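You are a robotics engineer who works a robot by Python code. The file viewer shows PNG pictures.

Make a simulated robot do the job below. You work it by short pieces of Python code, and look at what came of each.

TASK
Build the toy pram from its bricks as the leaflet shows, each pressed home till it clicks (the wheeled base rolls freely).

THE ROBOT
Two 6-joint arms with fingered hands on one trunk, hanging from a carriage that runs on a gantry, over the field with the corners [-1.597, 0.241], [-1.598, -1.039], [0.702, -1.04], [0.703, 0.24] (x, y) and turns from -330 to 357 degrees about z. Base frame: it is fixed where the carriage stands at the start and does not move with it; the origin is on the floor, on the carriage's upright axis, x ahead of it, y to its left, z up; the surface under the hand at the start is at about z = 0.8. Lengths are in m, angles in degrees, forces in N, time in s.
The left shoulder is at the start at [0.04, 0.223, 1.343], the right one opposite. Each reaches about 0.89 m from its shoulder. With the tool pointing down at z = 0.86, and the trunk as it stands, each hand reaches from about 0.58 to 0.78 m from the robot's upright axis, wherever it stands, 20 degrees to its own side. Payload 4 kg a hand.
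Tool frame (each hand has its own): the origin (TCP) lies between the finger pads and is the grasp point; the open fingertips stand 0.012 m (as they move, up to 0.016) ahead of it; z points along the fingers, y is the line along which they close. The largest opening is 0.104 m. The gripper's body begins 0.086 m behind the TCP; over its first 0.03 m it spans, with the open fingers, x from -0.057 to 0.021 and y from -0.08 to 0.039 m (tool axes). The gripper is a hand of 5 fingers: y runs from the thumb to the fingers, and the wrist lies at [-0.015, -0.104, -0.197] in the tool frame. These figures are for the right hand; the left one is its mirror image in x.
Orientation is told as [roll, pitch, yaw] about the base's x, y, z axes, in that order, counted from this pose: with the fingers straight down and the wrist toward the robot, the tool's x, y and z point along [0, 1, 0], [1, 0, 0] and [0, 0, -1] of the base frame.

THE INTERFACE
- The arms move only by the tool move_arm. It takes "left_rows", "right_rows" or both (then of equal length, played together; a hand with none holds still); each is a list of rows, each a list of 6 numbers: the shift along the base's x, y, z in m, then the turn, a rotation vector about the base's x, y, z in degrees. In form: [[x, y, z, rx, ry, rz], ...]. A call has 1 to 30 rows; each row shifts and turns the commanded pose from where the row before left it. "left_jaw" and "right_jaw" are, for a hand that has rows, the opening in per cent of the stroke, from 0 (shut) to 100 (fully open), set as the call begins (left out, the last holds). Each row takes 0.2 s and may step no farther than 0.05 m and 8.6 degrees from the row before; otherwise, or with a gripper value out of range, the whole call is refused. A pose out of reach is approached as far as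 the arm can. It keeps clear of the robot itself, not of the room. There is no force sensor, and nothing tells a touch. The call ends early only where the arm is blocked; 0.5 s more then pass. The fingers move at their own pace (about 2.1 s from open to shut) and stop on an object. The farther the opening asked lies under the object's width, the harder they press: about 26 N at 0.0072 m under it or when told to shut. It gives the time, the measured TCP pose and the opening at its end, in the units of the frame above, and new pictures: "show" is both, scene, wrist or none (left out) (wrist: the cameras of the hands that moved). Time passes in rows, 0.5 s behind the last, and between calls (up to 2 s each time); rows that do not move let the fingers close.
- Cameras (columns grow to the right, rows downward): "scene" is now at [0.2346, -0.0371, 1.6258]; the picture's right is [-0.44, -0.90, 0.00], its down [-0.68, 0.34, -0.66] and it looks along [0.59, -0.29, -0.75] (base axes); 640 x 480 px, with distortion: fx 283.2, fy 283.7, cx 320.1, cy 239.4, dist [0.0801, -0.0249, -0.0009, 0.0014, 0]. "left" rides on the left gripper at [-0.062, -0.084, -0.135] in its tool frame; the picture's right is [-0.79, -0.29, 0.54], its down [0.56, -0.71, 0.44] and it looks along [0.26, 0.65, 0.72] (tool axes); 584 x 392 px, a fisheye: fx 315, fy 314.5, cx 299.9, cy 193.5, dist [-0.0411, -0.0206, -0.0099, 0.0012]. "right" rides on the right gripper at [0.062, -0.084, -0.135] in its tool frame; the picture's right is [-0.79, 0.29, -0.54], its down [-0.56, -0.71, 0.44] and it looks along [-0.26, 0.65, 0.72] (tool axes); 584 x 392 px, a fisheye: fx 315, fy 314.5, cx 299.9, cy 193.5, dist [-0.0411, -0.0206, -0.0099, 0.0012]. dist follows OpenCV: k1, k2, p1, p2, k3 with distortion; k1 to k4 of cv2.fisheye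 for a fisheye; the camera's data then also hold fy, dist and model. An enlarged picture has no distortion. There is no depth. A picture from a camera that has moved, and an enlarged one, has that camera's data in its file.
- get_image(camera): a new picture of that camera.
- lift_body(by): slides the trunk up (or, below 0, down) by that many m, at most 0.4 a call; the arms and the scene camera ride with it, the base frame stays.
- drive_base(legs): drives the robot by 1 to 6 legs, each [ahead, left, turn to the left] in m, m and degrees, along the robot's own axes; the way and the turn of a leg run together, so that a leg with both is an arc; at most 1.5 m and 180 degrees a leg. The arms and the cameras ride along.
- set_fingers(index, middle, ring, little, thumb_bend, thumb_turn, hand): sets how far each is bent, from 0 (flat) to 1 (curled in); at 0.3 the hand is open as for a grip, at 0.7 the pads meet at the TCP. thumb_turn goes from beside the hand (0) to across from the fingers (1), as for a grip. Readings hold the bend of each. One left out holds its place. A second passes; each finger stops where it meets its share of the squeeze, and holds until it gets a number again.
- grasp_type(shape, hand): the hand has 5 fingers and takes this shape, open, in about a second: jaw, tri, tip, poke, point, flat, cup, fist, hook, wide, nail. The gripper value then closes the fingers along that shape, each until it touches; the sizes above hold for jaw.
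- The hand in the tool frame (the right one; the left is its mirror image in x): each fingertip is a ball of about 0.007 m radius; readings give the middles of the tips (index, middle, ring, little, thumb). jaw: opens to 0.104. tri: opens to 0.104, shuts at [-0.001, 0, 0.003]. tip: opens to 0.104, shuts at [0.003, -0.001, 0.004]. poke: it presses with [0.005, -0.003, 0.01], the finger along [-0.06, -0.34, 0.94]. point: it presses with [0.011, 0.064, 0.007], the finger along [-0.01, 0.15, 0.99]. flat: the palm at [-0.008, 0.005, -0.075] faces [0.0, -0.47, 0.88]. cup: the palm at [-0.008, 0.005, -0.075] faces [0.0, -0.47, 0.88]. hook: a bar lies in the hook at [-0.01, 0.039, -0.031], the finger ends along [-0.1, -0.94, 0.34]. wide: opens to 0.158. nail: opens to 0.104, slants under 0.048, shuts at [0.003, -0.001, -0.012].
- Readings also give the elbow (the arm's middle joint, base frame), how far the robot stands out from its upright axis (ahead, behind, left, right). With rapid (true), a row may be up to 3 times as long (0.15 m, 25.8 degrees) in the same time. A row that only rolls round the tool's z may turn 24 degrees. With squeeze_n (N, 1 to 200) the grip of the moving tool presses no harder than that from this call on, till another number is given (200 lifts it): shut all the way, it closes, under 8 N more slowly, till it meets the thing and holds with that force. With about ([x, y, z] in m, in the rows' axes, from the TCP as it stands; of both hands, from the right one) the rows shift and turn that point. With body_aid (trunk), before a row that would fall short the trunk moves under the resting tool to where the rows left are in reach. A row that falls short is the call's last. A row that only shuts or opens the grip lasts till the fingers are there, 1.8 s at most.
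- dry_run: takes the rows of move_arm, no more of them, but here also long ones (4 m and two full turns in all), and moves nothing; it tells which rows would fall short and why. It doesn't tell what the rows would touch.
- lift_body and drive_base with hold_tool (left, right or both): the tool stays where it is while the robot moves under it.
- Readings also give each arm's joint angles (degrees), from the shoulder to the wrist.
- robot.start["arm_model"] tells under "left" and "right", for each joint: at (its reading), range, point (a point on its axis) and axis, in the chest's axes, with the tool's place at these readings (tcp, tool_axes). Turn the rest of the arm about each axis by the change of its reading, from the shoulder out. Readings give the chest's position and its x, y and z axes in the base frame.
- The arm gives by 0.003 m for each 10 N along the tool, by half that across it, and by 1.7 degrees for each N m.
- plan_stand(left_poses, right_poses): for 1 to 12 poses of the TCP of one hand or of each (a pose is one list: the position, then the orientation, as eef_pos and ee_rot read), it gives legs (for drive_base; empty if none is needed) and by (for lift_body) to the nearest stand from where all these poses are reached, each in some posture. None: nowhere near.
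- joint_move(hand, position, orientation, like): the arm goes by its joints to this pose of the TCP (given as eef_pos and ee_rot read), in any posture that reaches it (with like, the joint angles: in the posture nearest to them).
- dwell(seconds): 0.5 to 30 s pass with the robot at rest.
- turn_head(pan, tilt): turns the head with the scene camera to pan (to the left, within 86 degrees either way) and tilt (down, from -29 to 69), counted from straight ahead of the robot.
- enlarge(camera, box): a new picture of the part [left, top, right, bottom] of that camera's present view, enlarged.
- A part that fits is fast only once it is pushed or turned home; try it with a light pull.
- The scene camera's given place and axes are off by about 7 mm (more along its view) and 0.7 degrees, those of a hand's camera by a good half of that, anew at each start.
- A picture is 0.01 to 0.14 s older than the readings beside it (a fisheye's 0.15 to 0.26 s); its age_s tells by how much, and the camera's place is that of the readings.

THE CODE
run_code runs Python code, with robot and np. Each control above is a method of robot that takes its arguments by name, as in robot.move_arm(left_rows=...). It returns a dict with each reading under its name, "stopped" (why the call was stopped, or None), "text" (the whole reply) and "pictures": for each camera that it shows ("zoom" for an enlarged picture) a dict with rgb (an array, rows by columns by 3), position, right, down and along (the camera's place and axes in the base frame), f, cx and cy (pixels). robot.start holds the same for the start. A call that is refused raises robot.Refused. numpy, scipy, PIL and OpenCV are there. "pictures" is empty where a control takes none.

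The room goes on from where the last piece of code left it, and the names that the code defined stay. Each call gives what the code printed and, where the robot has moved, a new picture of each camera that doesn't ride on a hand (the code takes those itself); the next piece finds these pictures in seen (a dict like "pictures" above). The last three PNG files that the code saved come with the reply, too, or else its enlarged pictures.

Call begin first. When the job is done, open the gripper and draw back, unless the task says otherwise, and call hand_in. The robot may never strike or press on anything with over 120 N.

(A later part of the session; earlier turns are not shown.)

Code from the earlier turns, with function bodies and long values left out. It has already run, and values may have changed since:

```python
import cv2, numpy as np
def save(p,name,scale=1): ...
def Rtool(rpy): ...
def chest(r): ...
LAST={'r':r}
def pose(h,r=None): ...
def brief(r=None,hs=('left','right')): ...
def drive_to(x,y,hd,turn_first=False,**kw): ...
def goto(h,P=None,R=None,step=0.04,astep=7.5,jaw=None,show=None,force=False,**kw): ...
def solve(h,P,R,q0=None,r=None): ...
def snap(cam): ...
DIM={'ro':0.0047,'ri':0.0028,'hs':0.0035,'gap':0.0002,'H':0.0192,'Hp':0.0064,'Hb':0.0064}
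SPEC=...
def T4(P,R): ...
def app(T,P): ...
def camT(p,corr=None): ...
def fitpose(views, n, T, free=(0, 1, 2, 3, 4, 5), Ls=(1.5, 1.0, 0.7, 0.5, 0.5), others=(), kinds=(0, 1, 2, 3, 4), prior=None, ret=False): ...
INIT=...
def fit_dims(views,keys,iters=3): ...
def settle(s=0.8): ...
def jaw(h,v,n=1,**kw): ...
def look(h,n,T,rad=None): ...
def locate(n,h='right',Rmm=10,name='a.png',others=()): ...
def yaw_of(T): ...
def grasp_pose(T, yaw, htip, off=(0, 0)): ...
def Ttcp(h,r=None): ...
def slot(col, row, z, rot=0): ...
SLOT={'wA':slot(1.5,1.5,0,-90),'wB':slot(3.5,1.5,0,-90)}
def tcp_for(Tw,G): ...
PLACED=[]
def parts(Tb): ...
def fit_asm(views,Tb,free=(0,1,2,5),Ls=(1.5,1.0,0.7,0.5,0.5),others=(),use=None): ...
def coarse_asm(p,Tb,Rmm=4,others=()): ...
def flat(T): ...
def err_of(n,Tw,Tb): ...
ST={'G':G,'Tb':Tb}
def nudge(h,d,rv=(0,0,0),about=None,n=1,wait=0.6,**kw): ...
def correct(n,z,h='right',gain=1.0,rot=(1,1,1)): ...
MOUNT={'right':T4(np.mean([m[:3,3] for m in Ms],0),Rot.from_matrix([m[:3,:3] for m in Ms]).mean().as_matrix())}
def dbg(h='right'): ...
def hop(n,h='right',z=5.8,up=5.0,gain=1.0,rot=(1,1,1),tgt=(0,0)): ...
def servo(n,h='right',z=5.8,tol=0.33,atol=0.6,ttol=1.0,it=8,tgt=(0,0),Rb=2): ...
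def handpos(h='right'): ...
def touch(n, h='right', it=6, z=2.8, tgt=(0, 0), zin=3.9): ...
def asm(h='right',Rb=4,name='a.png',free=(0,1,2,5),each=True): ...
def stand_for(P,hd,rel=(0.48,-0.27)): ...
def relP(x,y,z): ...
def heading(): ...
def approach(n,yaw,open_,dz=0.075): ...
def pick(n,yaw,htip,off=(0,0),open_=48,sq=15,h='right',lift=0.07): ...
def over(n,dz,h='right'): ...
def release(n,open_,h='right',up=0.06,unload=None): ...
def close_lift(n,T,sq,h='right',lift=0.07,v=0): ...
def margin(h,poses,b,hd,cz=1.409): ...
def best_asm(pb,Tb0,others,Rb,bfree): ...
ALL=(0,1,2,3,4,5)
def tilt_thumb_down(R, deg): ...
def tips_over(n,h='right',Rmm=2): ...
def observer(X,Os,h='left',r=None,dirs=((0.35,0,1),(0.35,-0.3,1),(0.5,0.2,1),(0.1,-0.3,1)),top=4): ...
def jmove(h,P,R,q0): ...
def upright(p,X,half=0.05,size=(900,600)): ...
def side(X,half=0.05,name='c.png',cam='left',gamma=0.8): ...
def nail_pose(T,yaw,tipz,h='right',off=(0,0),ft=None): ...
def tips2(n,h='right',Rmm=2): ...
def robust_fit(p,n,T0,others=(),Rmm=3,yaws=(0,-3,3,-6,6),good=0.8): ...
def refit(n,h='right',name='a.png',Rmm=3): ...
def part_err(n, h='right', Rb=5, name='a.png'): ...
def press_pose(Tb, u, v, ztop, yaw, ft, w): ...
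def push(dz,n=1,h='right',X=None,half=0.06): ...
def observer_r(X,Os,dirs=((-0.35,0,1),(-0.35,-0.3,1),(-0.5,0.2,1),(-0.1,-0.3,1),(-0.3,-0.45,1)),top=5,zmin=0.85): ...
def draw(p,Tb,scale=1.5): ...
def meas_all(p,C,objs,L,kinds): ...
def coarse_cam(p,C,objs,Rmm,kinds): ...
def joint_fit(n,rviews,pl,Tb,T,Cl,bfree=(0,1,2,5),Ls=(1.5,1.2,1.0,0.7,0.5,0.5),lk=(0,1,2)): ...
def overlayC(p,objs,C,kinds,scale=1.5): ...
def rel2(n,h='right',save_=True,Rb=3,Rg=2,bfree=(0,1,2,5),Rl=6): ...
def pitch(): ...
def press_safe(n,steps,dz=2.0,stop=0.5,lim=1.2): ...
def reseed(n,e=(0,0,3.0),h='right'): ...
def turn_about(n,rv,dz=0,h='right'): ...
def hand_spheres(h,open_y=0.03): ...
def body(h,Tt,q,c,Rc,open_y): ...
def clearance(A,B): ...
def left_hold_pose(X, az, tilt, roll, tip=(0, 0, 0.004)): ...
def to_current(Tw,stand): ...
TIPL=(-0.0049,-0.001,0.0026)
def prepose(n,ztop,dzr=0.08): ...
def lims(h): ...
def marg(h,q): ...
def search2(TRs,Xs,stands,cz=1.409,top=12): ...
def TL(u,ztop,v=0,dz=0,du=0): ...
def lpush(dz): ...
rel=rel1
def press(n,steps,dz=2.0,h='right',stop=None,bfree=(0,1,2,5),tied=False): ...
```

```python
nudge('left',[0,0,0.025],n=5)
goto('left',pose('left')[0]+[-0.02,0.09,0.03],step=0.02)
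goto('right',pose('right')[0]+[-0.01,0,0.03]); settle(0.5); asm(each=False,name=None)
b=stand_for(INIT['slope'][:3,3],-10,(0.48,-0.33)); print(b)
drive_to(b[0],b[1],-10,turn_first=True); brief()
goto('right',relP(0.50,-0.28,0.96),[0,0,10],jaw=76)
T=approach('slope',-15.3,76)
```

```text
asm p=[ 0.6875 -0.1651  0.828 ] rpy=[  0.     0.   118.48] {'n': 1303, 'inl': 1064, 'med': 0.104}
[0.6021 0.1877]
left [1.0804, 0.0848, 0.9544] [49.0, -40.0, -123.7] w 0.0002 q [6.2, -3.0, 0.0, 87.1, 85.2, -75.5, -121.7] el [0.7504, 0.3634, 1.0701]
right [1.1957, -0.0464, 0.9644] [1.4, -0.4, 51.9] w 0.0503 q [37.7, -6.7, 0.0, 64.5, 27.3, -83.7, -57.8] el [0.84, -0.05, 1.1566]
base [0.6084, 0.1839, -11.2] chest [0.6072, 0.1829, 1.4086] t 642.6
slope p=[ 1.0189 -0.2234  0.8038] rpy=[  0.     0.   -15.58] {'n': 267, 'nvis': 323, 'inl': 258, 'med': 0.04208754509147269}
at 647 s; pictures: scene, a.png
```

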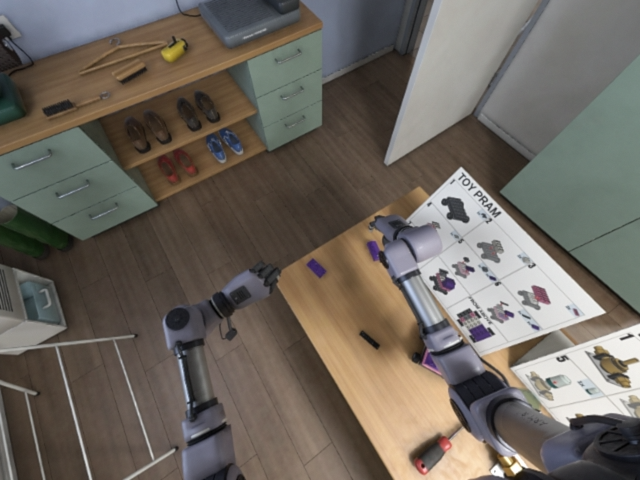

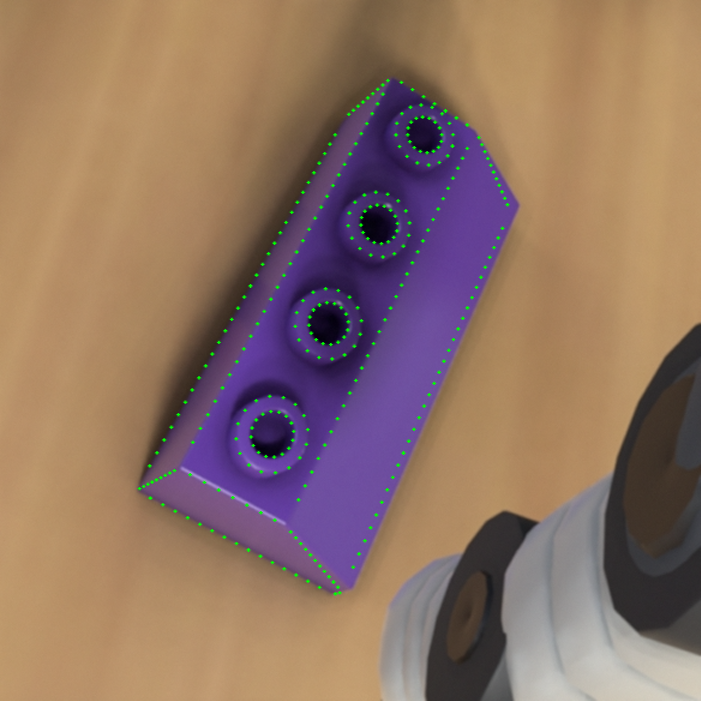

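```python
DIM['lip']=0.0048; DIM['sy']=0.0
p=look('right','slope',INIT['slope']); p['T'],_=fitpose([p],'slope',INIT['slope'],free=(0,1,2,5)); keep=dict(DIM)
fit_dims([p],['lip','sy'],iters=2)
pick('slope',-15.6,0.007,off=(0,0.003),open_=76,sq=15,lift=0.03)
```

```text
{'ro': 4.7, 'ri': 2.8, 'hs': 4.1, 'gap': 0.23, 'H': 19.2, 'Hp': 6.2, 'Hb': 6.4, 'lip': np.float64(6.68), 'sy': np.float64(-0.02)} 0.03913856124751275
{'ro': 4.7, 'ri': 2.8, 'hs': 4.1, 'gap': 0.23, 'H': 19.2, 'Hp': 6.2, 'Hb': 6.4, 'lip': np.float64(6.91), 'sy': np.float64(-0.01)} 0.04428844714531167
slope p=[ 1.0184 -0.2246  0.8019] rpy=[  0.     0.   -15.46] {'n': 283, 'nvis': 320, 'inl': 266, 'med': 0.06477155833225903}
at grasp [-1.5 -1.7 -0.6]
width 0.0577 [[  9.1  35.8   4. ]
 [ -9.5  36.3   4.3]
 [ -2.1 -37.5   2.4]]
width 0.0577
inhand slope world p=[ 1.0196 -0.2236  0.8318] rpy=[  0.44   0.16 -15.51] tool [-1.9  2.2 11. ] {'n': 279, 'nvis': 318, 'inl': 241, 'med': 0.07084674017149395}
at 654 s; pictures: scene, b.png, a.png
```

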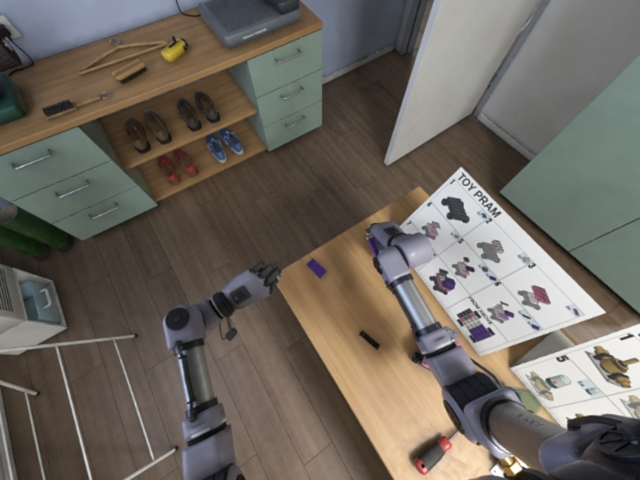

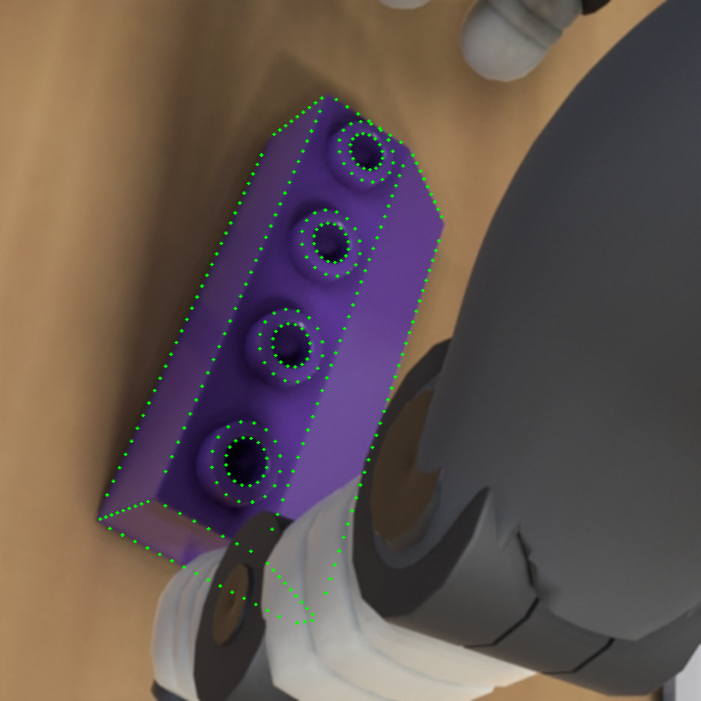

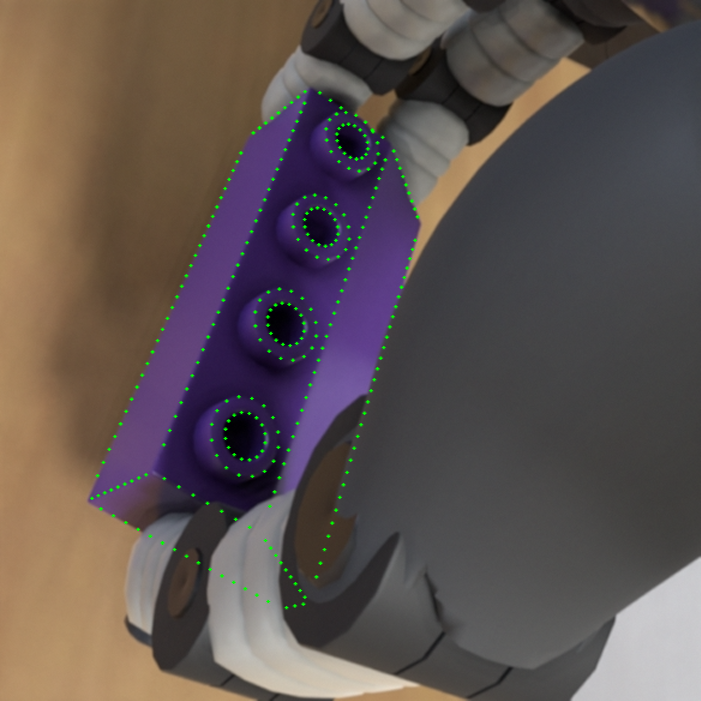

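```python
Tt=T4([0.975,-0.19,0.8025],-85); P,R=tcp_for(Tt,MOUNT['right']@ST['Gc']); print(solve('right',P,R)[:2],solve('right',P+[0,0,0.06],R)[:2])
goto('right',P+[0,0,0.025],R,step=0.02); settle(0.5); refit('slope',name=None)
goto('right',P+[0,0,0.003],R,step=0.005); settle(0.5)
W=snap('right'); W['cam']='right'; zb=(camT(W)@ST['Gc'])[2,3]; print(zb)
nudge('right',[0,0,0.8025-zb-0.001],n=2); refit('slope',name=None)
W=snap('right'); W['cam']='right'; INIT['slope']=flat(camT(W)@ST['Gc'])
jaw('right',78,1); jaw('right',78,3)
goto('right',pose('right')[0]+[0,0,0.07],step=0.012); settle(); T,p=locate('slope'); INIT['slope']=T
```

```text
(array([  2.8206,  -9.5315,  73.7886, -48.1403, -71.7835,  87.5323]), np.float64(9.6140559378835e-07)) (array([  1.9925, -11.3313,  85.9992, -47.8052, -79.5517,  78.918 ]), np.float64(7.390297412180775e-08))
world p=[ 0.9779 -0.1896  0.8263] rpy=[ -0.58  -0.15 -84.83] in hand [-2.9  2.2 10.2] [-0.3  0.2  0.1] {'n': 279, 'nvis': 318, 'inl': 254, 'med': 0.060863373504919285} 0.0577
0.8059359312644163
world p=[ 0.9779 -0.1882  0.8027] rpy=[ -0.13   0.23 -85.72] in hand [-2.2  1.8  9.7] [-0.2  0.3 -0.7] {'n': 267, 'nvis': 318, 'inl': 248, 'med': 0.05926057506035903} 0.0576
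slope p=[ 0.9759 -0.1885  0.8034] rpy=[  0.     0.   -85.53] {'n': 314, 'nvis': 320, 'inl': 294, 'med': 0.06769241070874432}
at 665 s; pictures: scene, a.png
```

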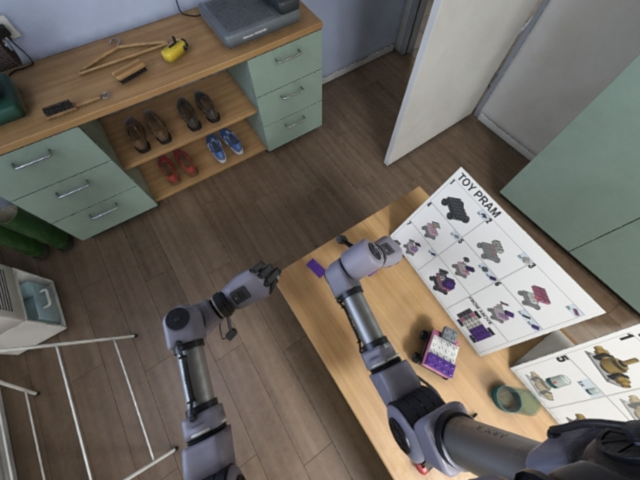

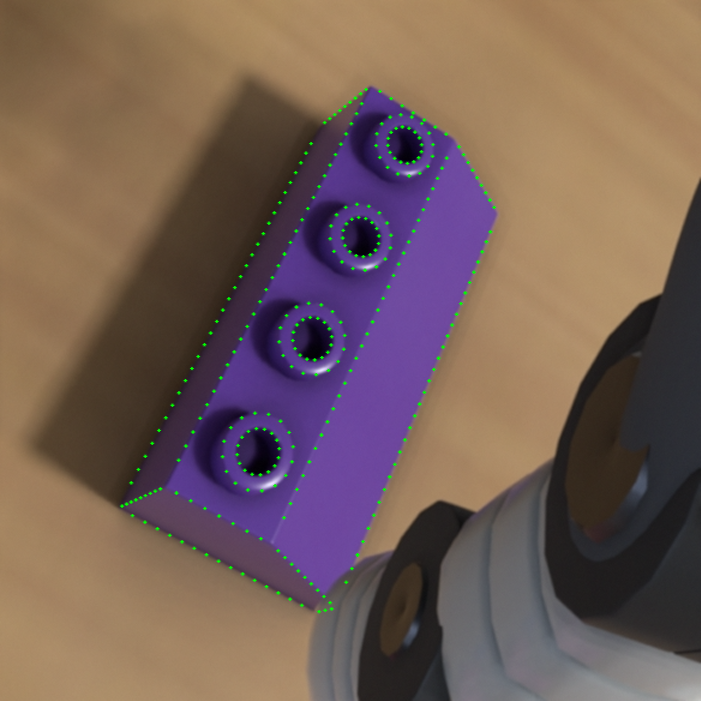

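```python
goto('right',relP(0.47,-0.27,0.92),[0,0,heading()+20])
b=stand_for(INIT['slope'][:3,3],7); print(b,margin('right',[(INIT['slope'][:3,3]+[0,0,z],[0,0,94.5]) for z in (0.01,0.08)],b,7))
drive_to(b[0],b[1],7,turn_first=True); brief()
T=approach('slope',94.5,76)
```

```text
[0.4665 0.021 ] (np.float64(18.325619006178), [array([ 22.,  11.,  61.,  48., -87., -96.]), array([ 19.,  14.,  79.,  50., -97., -85.])])
left [0.9439, 0.0707, 0.9535] [49.1, -39.9, -105.6] w 0.0002 q [6.3, -3.0, 0.0, 87.0, 85.2, -75.5, -121.8] el [0.5456, 0.2368, 1.0725]
right [0.9607, -0.1949, 0.9224] [-0.2, 0.0, 26.7] w 0.0812 q [-0.8, 7.5, 0.0, 108.3, 18.5, -71.9, -17.4] el [0.5596, -0.2383, 1.0665]
base [0.4629, 0.0169, 6.8] chest [0.463, 0.017, 1.4077] t 671.4
slope p=[ 0.9765 -0.1849  0.8017] rpy=[  0.     0.   -85.45] {'n': 300, 'nvis': 314, 'inl': 286, 'med': 0.06923739933161782}
at 675 s; pictures: scene, a.png
```

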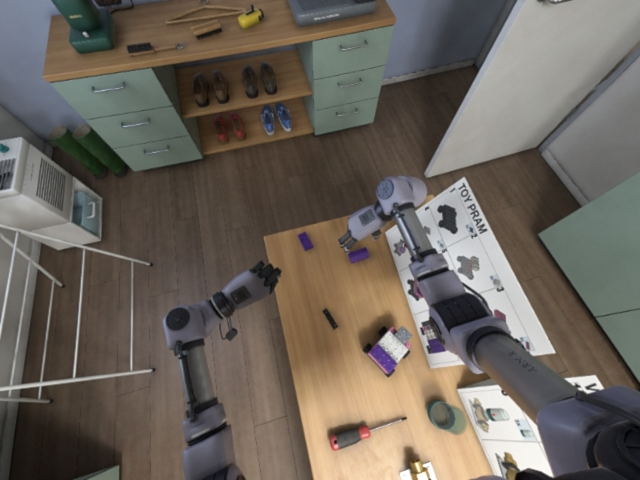

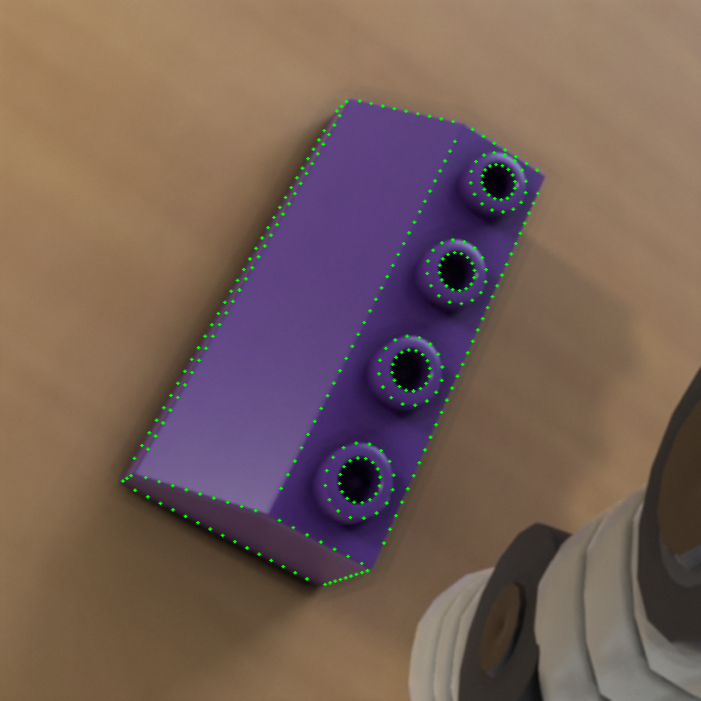

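```python
DIM['lip']=0.0066
pick('slope',94.5,0.007,off=(0,0.0028),open_=76,sq=16,lift=0.12)
goto('right',relP(0.47,-0.28,0.97),[0,0,heading()+40],step=0.03)
drive_to(0.28,0.21,-9); brief()
OBS_REL=np.linalg.inv(T4([0.2995,0.2183,0],-5.3))@T4([0.8073,0.1116,0.9134],Rtool([56.3,-24.3,-141.1]))
def to_observer(dz=0.0,dy=0.0):
    c,Rc=chest(LAST['r']); Tl=T4([c[0],c[1],0],Rc)@OBS_REL; P=Tl[:3,3]+[0,0,dz]+Rc@np.array([0,dy,0])
    goto('left',P,Tl[:3,:3],step=0.025); settle(0.5); print('left at',((pose('left')[0]-P)*1000).round(1))
to_observer(dz=0.015)
over('slope',0.025); rel=rel2; rel('slope',Rb=6,Rl=9)
```

```text
slope p=[ 0.9772 -0.1853  0.8019] rpy=[  0.    0.  -85.4] {'n': 289, 'nvis': 316, 'inl': 267, 'med': 0.06610875394535069}
at grasp [-1.5 -3.8 -0.4]
width 0.0571 [[  9.4  35.2   3.6]
 [-10.1  34.1   4.2]
 [ -0.5 -38.9   3.3]]
width 0.0576
inhand slope world p=[ 0.9763 -0.1881  0.9218] rpy=[  0.53  -0.09 -86.74] tool [ 0.4 -2.2  9.6] {'n': 231, 'nvis': 313, 'inl': 216, 'med': 0.052967167865821334}
left [0.7569, 0.1291, 0.9546] [49.0, -39.8, -121.6] w 0.0002 q [6.2, -3.0, 0.0, 87.1, 85.2, -75.5, -121.7] el [0.4187, 0.3965, 1.0705]
right [0.6996, -0.1403, 0.9701] [0.3, -0.1, 30.8] w 0.0573 q [3.9, 18.0, 0.0, 111.7, 39.2, -82.6, -29.6] el [0.3207, -0.1271, 1.0823]
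base [0.2857, 0.2118, -9.3] chest [0.2813, 0.2119, 1.4078] t 689.4
left at [-0.4  1.  -0.9]
err uvz=[ 0.62 -1.87 25.3 ] rot=[-0.31 -0.53  0.13] | in hand [2.6 0.  9.4] | base [ 0.6865 -0.1632  0.8283] [  0.     0.   118.45] | ['206/230', '412/581', '503/680']
at 693 s; pictures: scene, b.png, a.png
```

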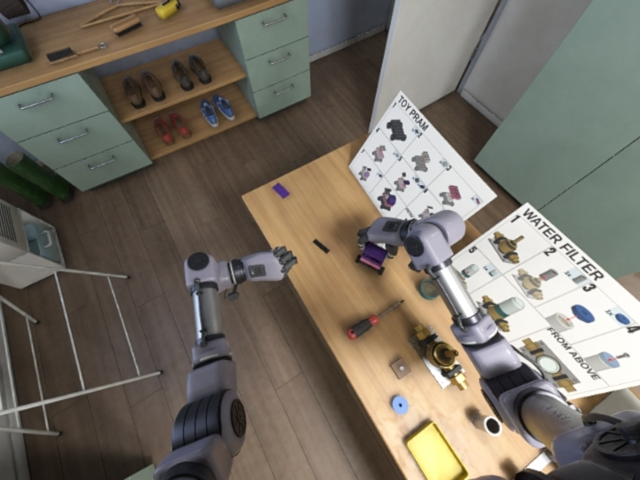

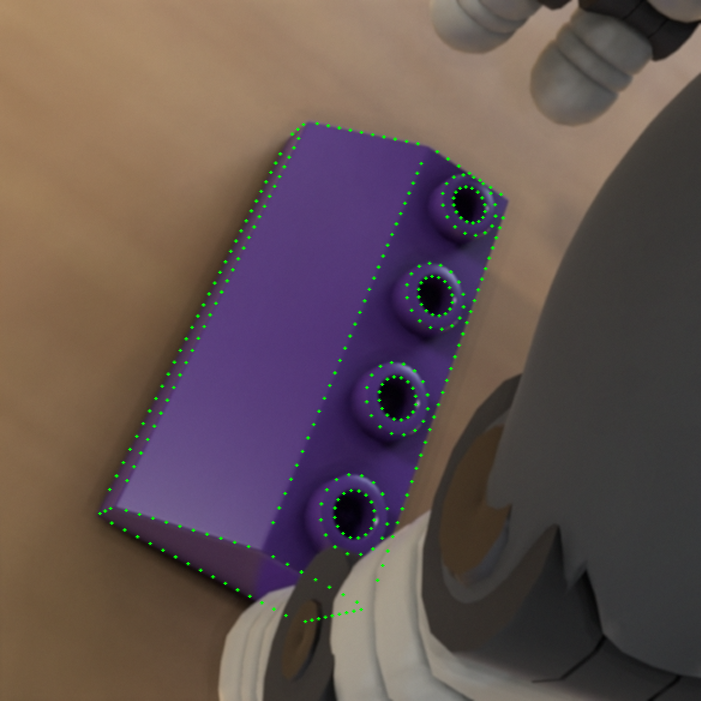

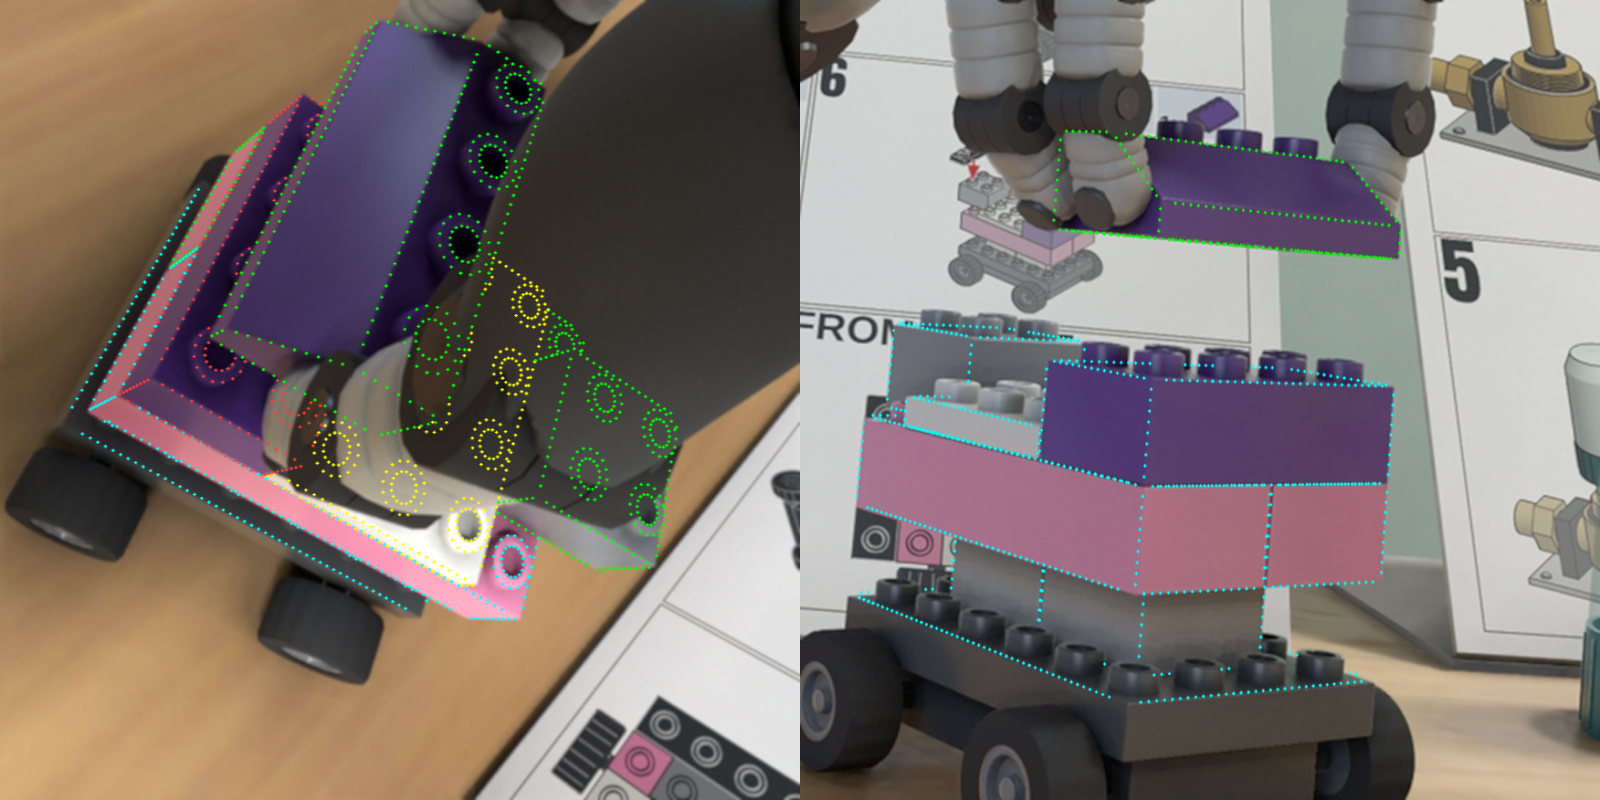

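```python
hop('slope',z=8.5,up=0); rel('slope',Rb=2,Rg=0)
ST.pop('zc',None)
print(touch('slope',it=4,zin=3.9))
```

```text
err uvz=[ 2.62  4.2  10.51] rot=[ 2.85 -2.95 -0.71] | in hand [ 4.5 -2.4  6. ] | base [ 0.6874 -0.1649  0.8286] [  0.     0.   118.45] | ['136/197', '327/477', '410/557']
err uvz=[-1.34  0.48  7.3 ] rot=[ 0.07  5.02 -1.08] | in hand [ 2.8 -3.1  5.6] | base [ 0.6884 -0.1673  0.8288] [  0.     0.   118.57] | ['111/158', '343/542', '421/571']
err uvz=[-1.66 -2.64  4.73] rot=[-0.92 -0.34  1.99] | in hand [ 2.  -0.3  8.5] | base [ 0.6878 -0.1657  0.8276] [  0.     0.   118.69] | ['202/236', '390/581', '462/674']
err uvz=[-2.01 -0.03  4.49] rot=[-0.98 -1.43  0.91] | in hand [ 1.6 -0.2  8.4] | base [ 0.6861 -0.1648  0.8288] [  0.     0.   118.43] | ['199/234', '332/492', '442/636']
err uvz=[ 0.19 -0.36  3.47] rot=[-0.38 -0.85  0.01] | in hand [ 2.1 -0.2  8.6] | base [ 0.6861 -0.1635  0.8273] [  0.     0.   118.08] | ['197/224', '319/489', '457/643']
True
at 705 s; pictures: scene, a.png
```

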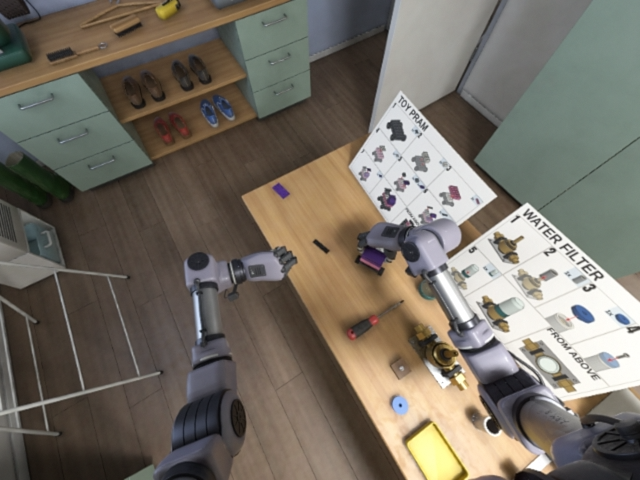

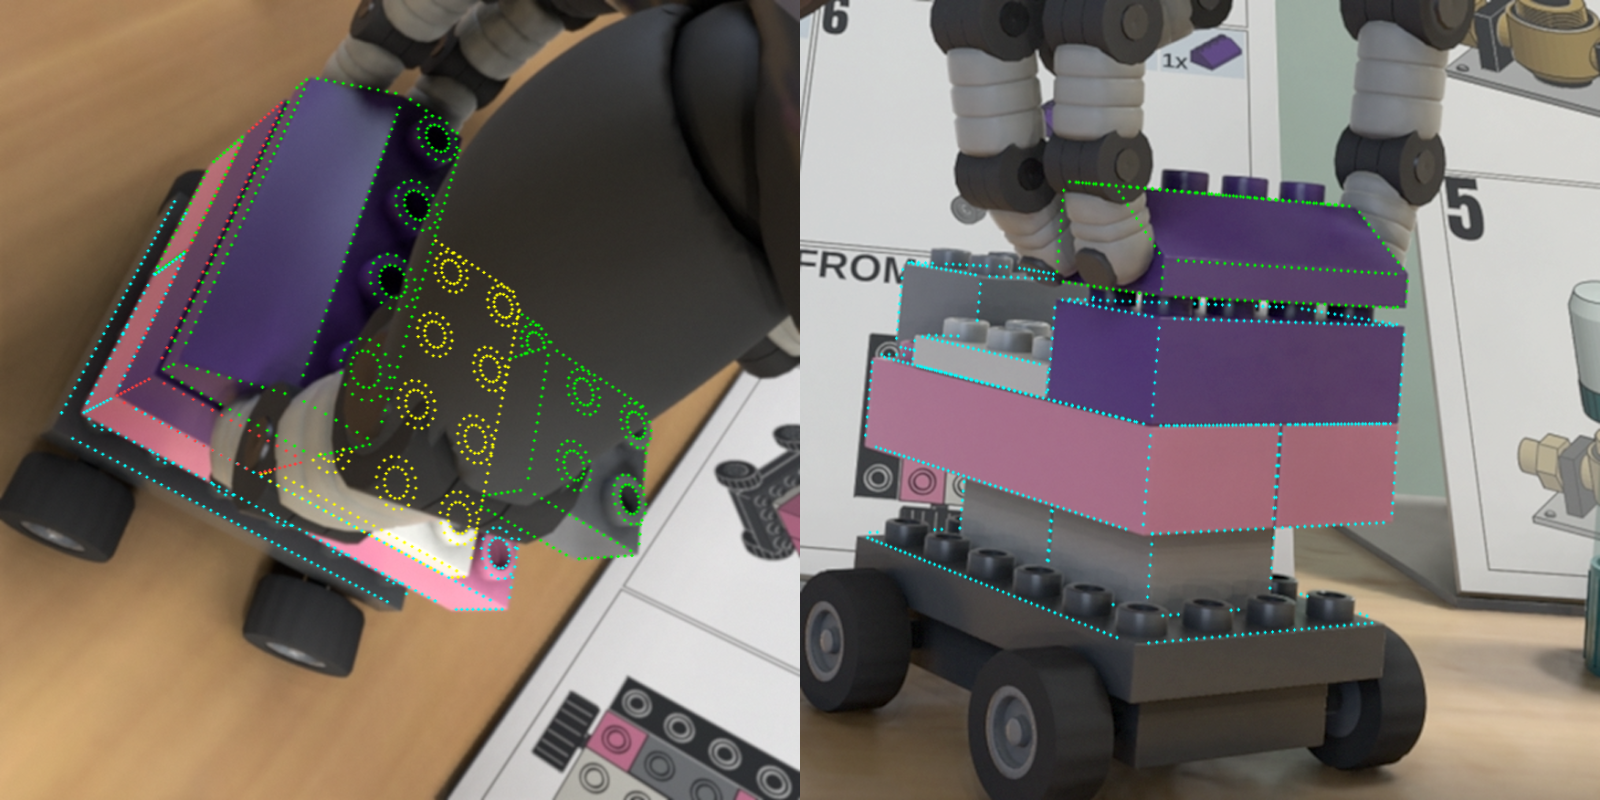

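```python
import inspect
for k,v in SLOT.items(): print(k,(v[:3,3]*1000).round(1),round(yaw_of(v),1))
print(SPEC, TIPL, PLACED)
```

```text
wA [-16.    0.    6.4] -90.0
wB [16.   0.   6.4] -90.0
pinkB [  0.  -16.   25.6] 180.0
pinkA [ 0.  16.  25.6] 180.0
wplate [-8.   0.  44.8] -90.0
pbrick [32.   0.  44.8] -90.0
grey [-48.    0.   44.8] -90.0
black [-56.   0.  64.] -90.0
slope [32.  0. 64.] 90.0
pplate [16.   0.  83.2] -90.0
{'base': (6, 4, 'Hb'), 'wA': (2, 2, 'H'), 'wB': (2, 2, 'H'), 'grey': (2, 2, 'H'), 'pinkA': (6, 2, 'H'), 'pinkB': (6, 2, 'H'), 'wplate': (4, 3, 'Hp'), 'black': (4, 1, 'Hp'), 'pbrick': (4, 2, 'H'), 'pplate': (4, 2, 'Hp'), 'slope': (4, 2, 'H')} (-0.0049, -0.001, 0.0026) ['wA', 'wB', 'pinkB', 'pinkA', 'wplate', 'pbrick', 'grey']
at 705 s; pictures: none, as the robot has not moved
```

```python
r=jaw('right',0,2,squeeze_n=22); settle(0.5)
e=rel('slope',Rb=2,Rg=1.6,bfree=ALL); print(pitch())
for i in range(2):
    press('slope',1,2,bfree=ALL,tied=True); print('pitch',pitch())
    if abs(pitch())>1.2: break
```

```text
err uvz=[0.08 0.03 3.38] rot=[-0.66 -0.73  0.18] | in hand [2.  0.  8.6] | base [ 0.6857 -0.1636  0.8273] [  0.55   0.01 117.85] | ['205/227', '363/485', '466/634']
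0.01160850435335869
zc 0.8 err uvz=[ 0.09 -0.02  3.35] rot=[-0.69 -0.76  0.17] | in hand [ 2.  -0.2  8.4] | base [ 0.6862 -0.1652  0.8283] [  0.59   0.03 117.82] | ['208/229', '356/486', '470/645']
pitch 0.02814809868800963
zc -1.2 err uvz=[0.09 0.   3.18] rot=[-0.77 -0.88  0.24] | in hand [ 2.  -0.4  8.1] | base [ 0.688  -0.1664  0.828 ] [  0.59   0.05 117.63] | ['200/224', '350/491', '464/633']
pitch 0.048590942579652234
at 709 s; pictures: scene, a.png
```

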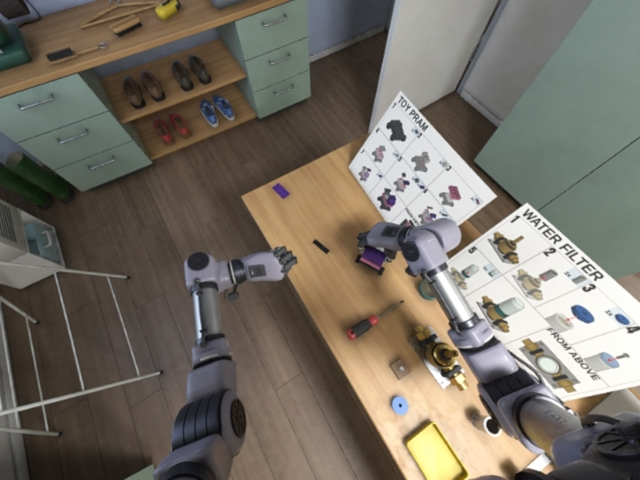

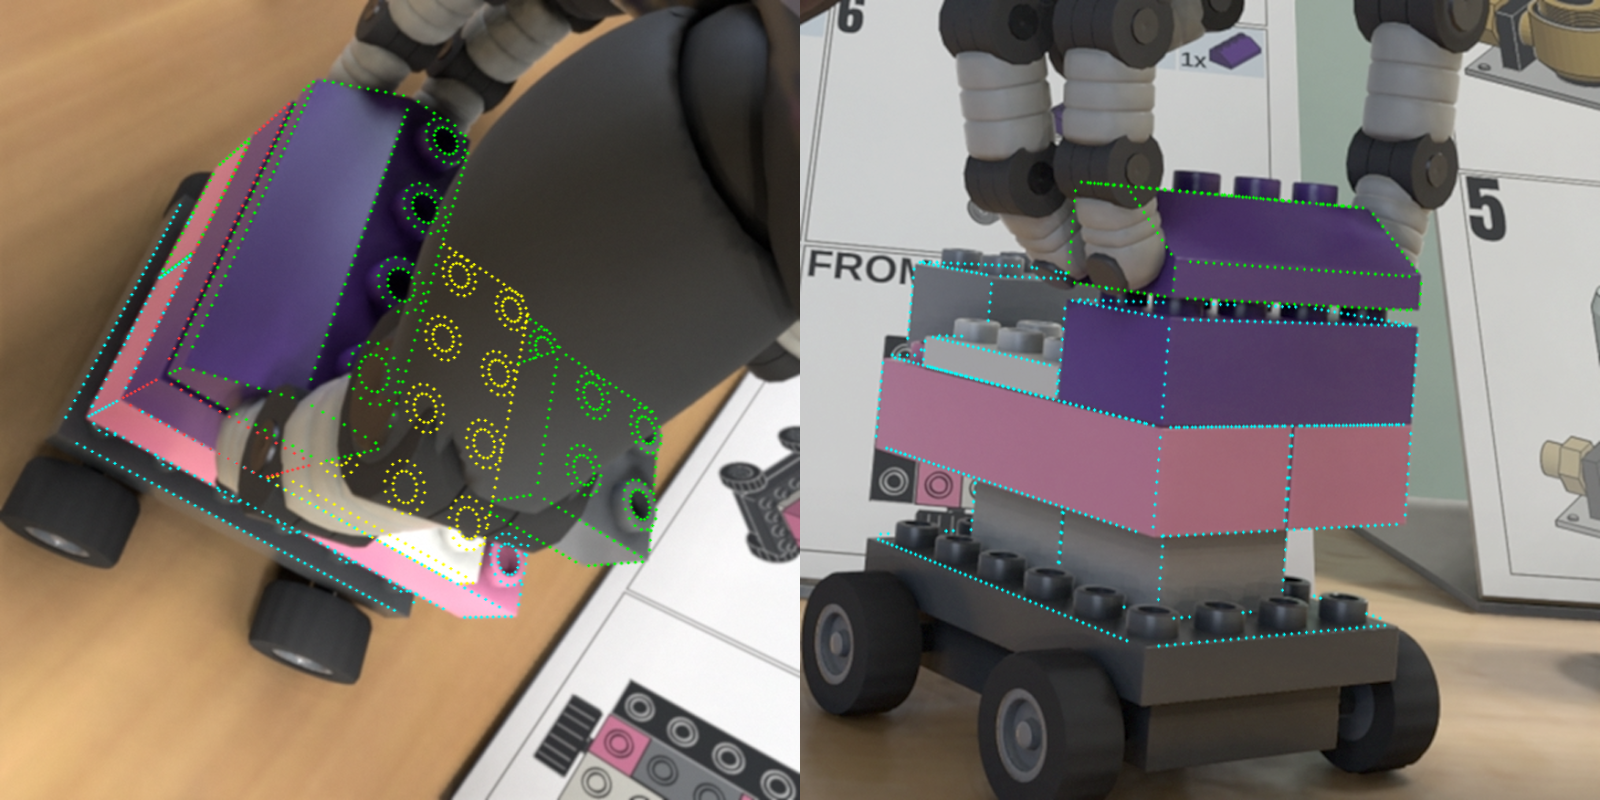

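```python
for i in range(3):
    press('slope',1,2,bfree=ALL,tied=True); print('pitch',pitch())
    if abs(pitch())>1.2: break
```

```text
zc -3.2 err uvz=[ 0.09 -0.01  3.07] rot=[-0.76 -0.83  0.13] | in hand [ 2.  -0.7  7.7] | base [ 0.6864 -0.1657  0.8289] [  0.52   0.09 117.78] | ['194/227', '356/489', '454/636']
pitch 0.08749243545233917
zc -5.2 err uvz=[ 0.07 -0.03  2.92] rot=[-0.85 -1.07  0.15] | in hand [ 2.1 -0.6  7.7] | base [ 0.687  -0.1658  0.828 ] [  0.61   0.1  117.74] | ['195/226', '366/496', '456/636']
pitch 0.09865720026966215
zc -7.2 err uvz=[-0.07 -0.09  1.36] rot=[-1.25 -2.3   0.1 ] | in hand [ 1.9 -1.   7.3] | base [ 0.6874 -0.167   0.8282] [  0.58   0.29 117.8 ] | ['195/217', '353/496', '444/610']
pitch 0.29097077315249464
at 712 s; pictures: scene, a.png
```

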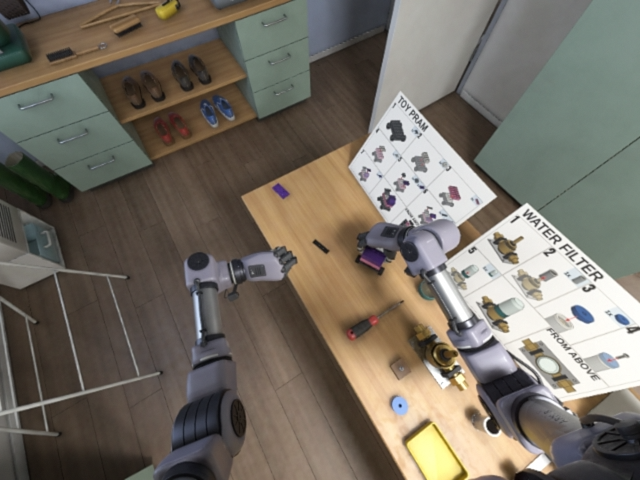

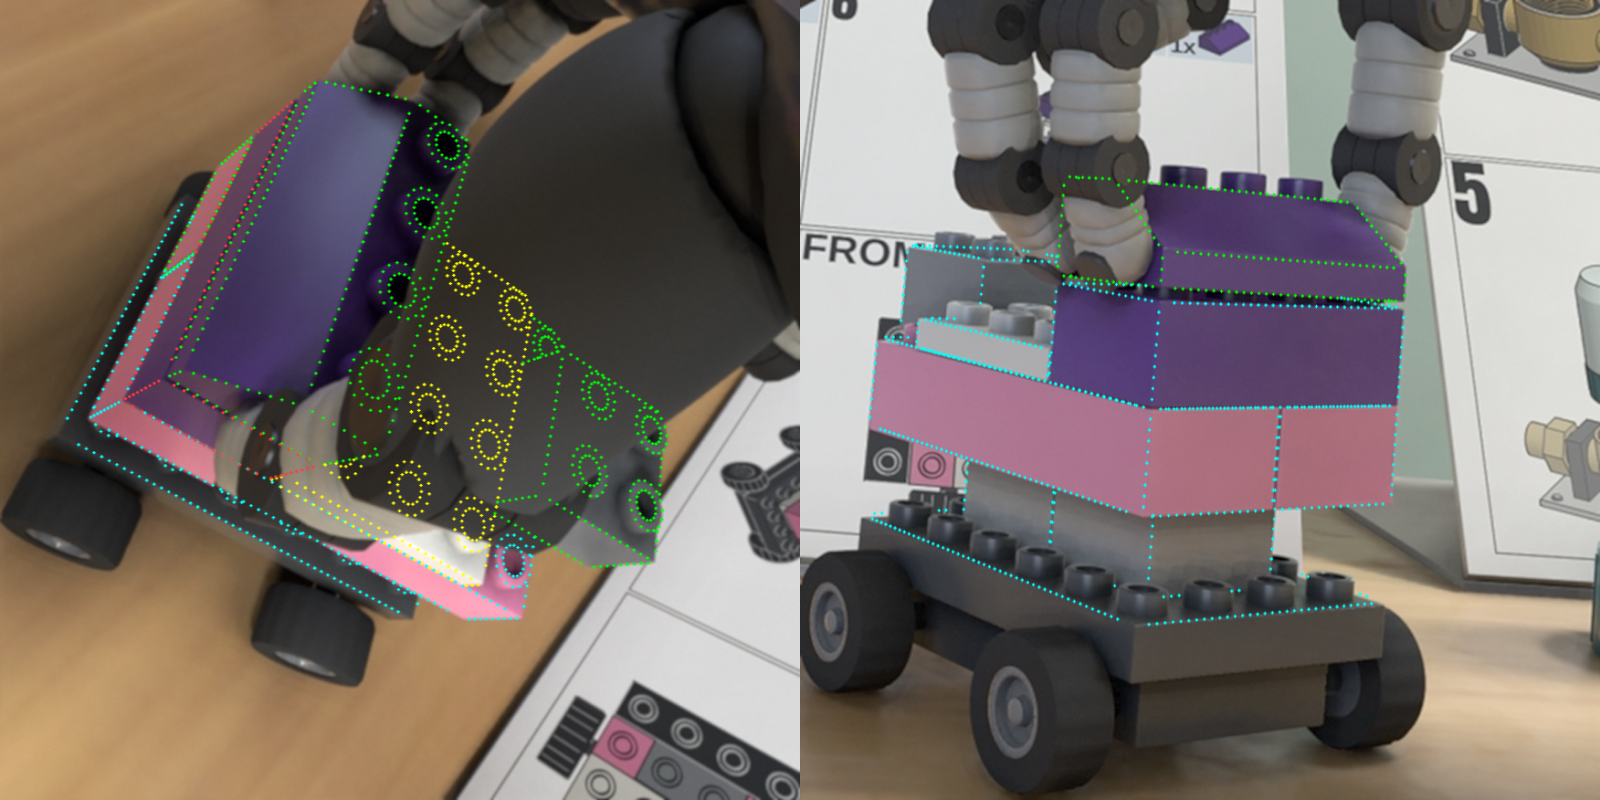

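```python
for i in range(2):
    press('slope',1,2,bfree=ALL,tied=True); print('pitch',pitch())
    if abs(pitch())>1.2: break
```

```text
zc -9.2 err uvz=[ 0.28 -0.26  0.74] rot=[-1.22 -1.15  0.18] | in hand [ 2.  -1.1  7.1] | base [ 0.6874 -0.1663  0.8296] [  0.44   0.09 117.86] | ['185/224', '324/487', '466/610']
pitch 0.09440191575266604
zc -11.2 err uvz=[ 0.34 -0.1   0.46] rot=[-1.   -0.74  0.28] | in hand [ 1.9 -1.4  6.8] | base [ 0.6885 -0.1665  0.8284] [  0.5    0.07 117.84] | ['197/221', '353/482', '454/615']
pitch 0.06585099763419146
at 715 s; pictures: scene, a.png
```

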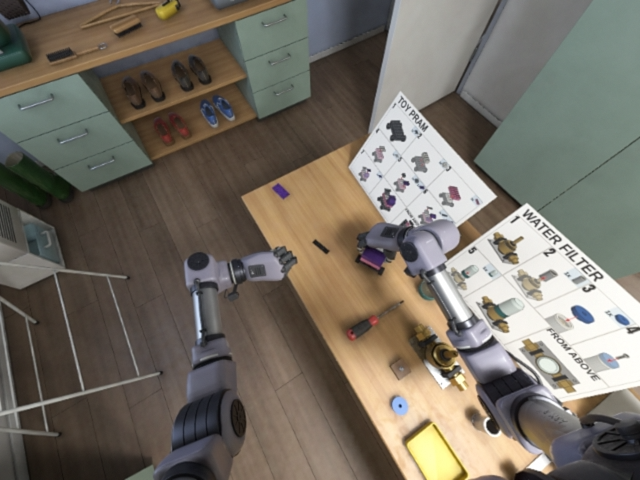

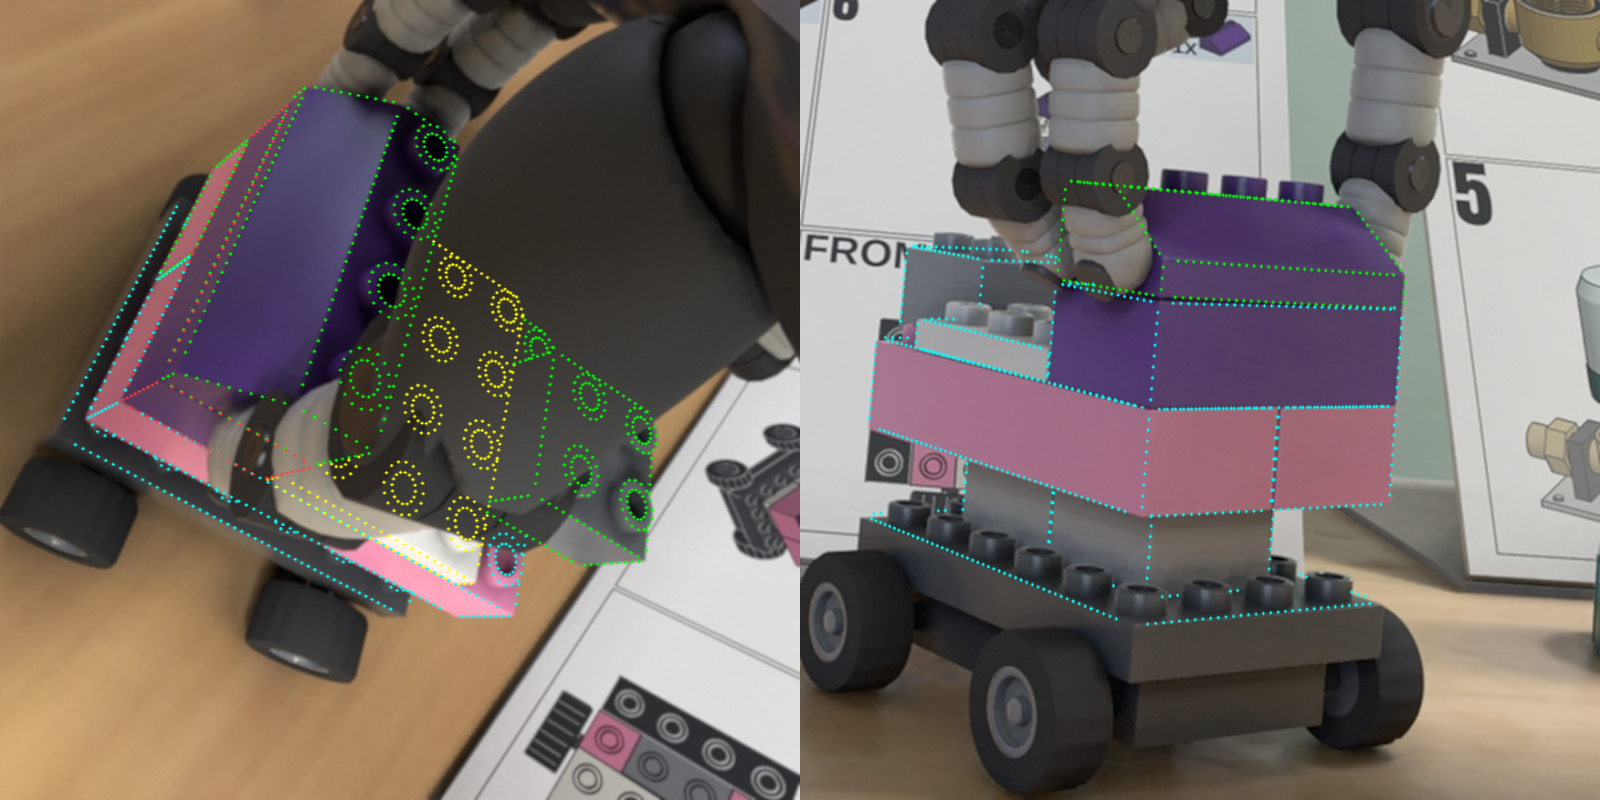

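```python
X=app(ST['Tb'],[0.04,0,0.062]); a=side(X,0.045,name=None)[1]
e=turn_about('slope',[2,0,0],1.5); print(pitch())
b=side(X,0.045,name=None)[1]
save(np.vstack([a[100:500],b[100:500]]),'c.png'); print(a.shape)
```

```text
zc -12.7 err uvz=[ 0.34 -0.08  0.05] rot=[-0.51 -0.86  0.4 ] | in hand [ 1.9 -1.8  5.9] | base [ 0.6881 -0.1662  0.8284] [  0.49   0.15 117.9 ] | ['181/208', '316/458', '452/616']
0.14816893085980906
(600, 900, 3)
at 716 s; pictures: scene, a.png, c.png
```

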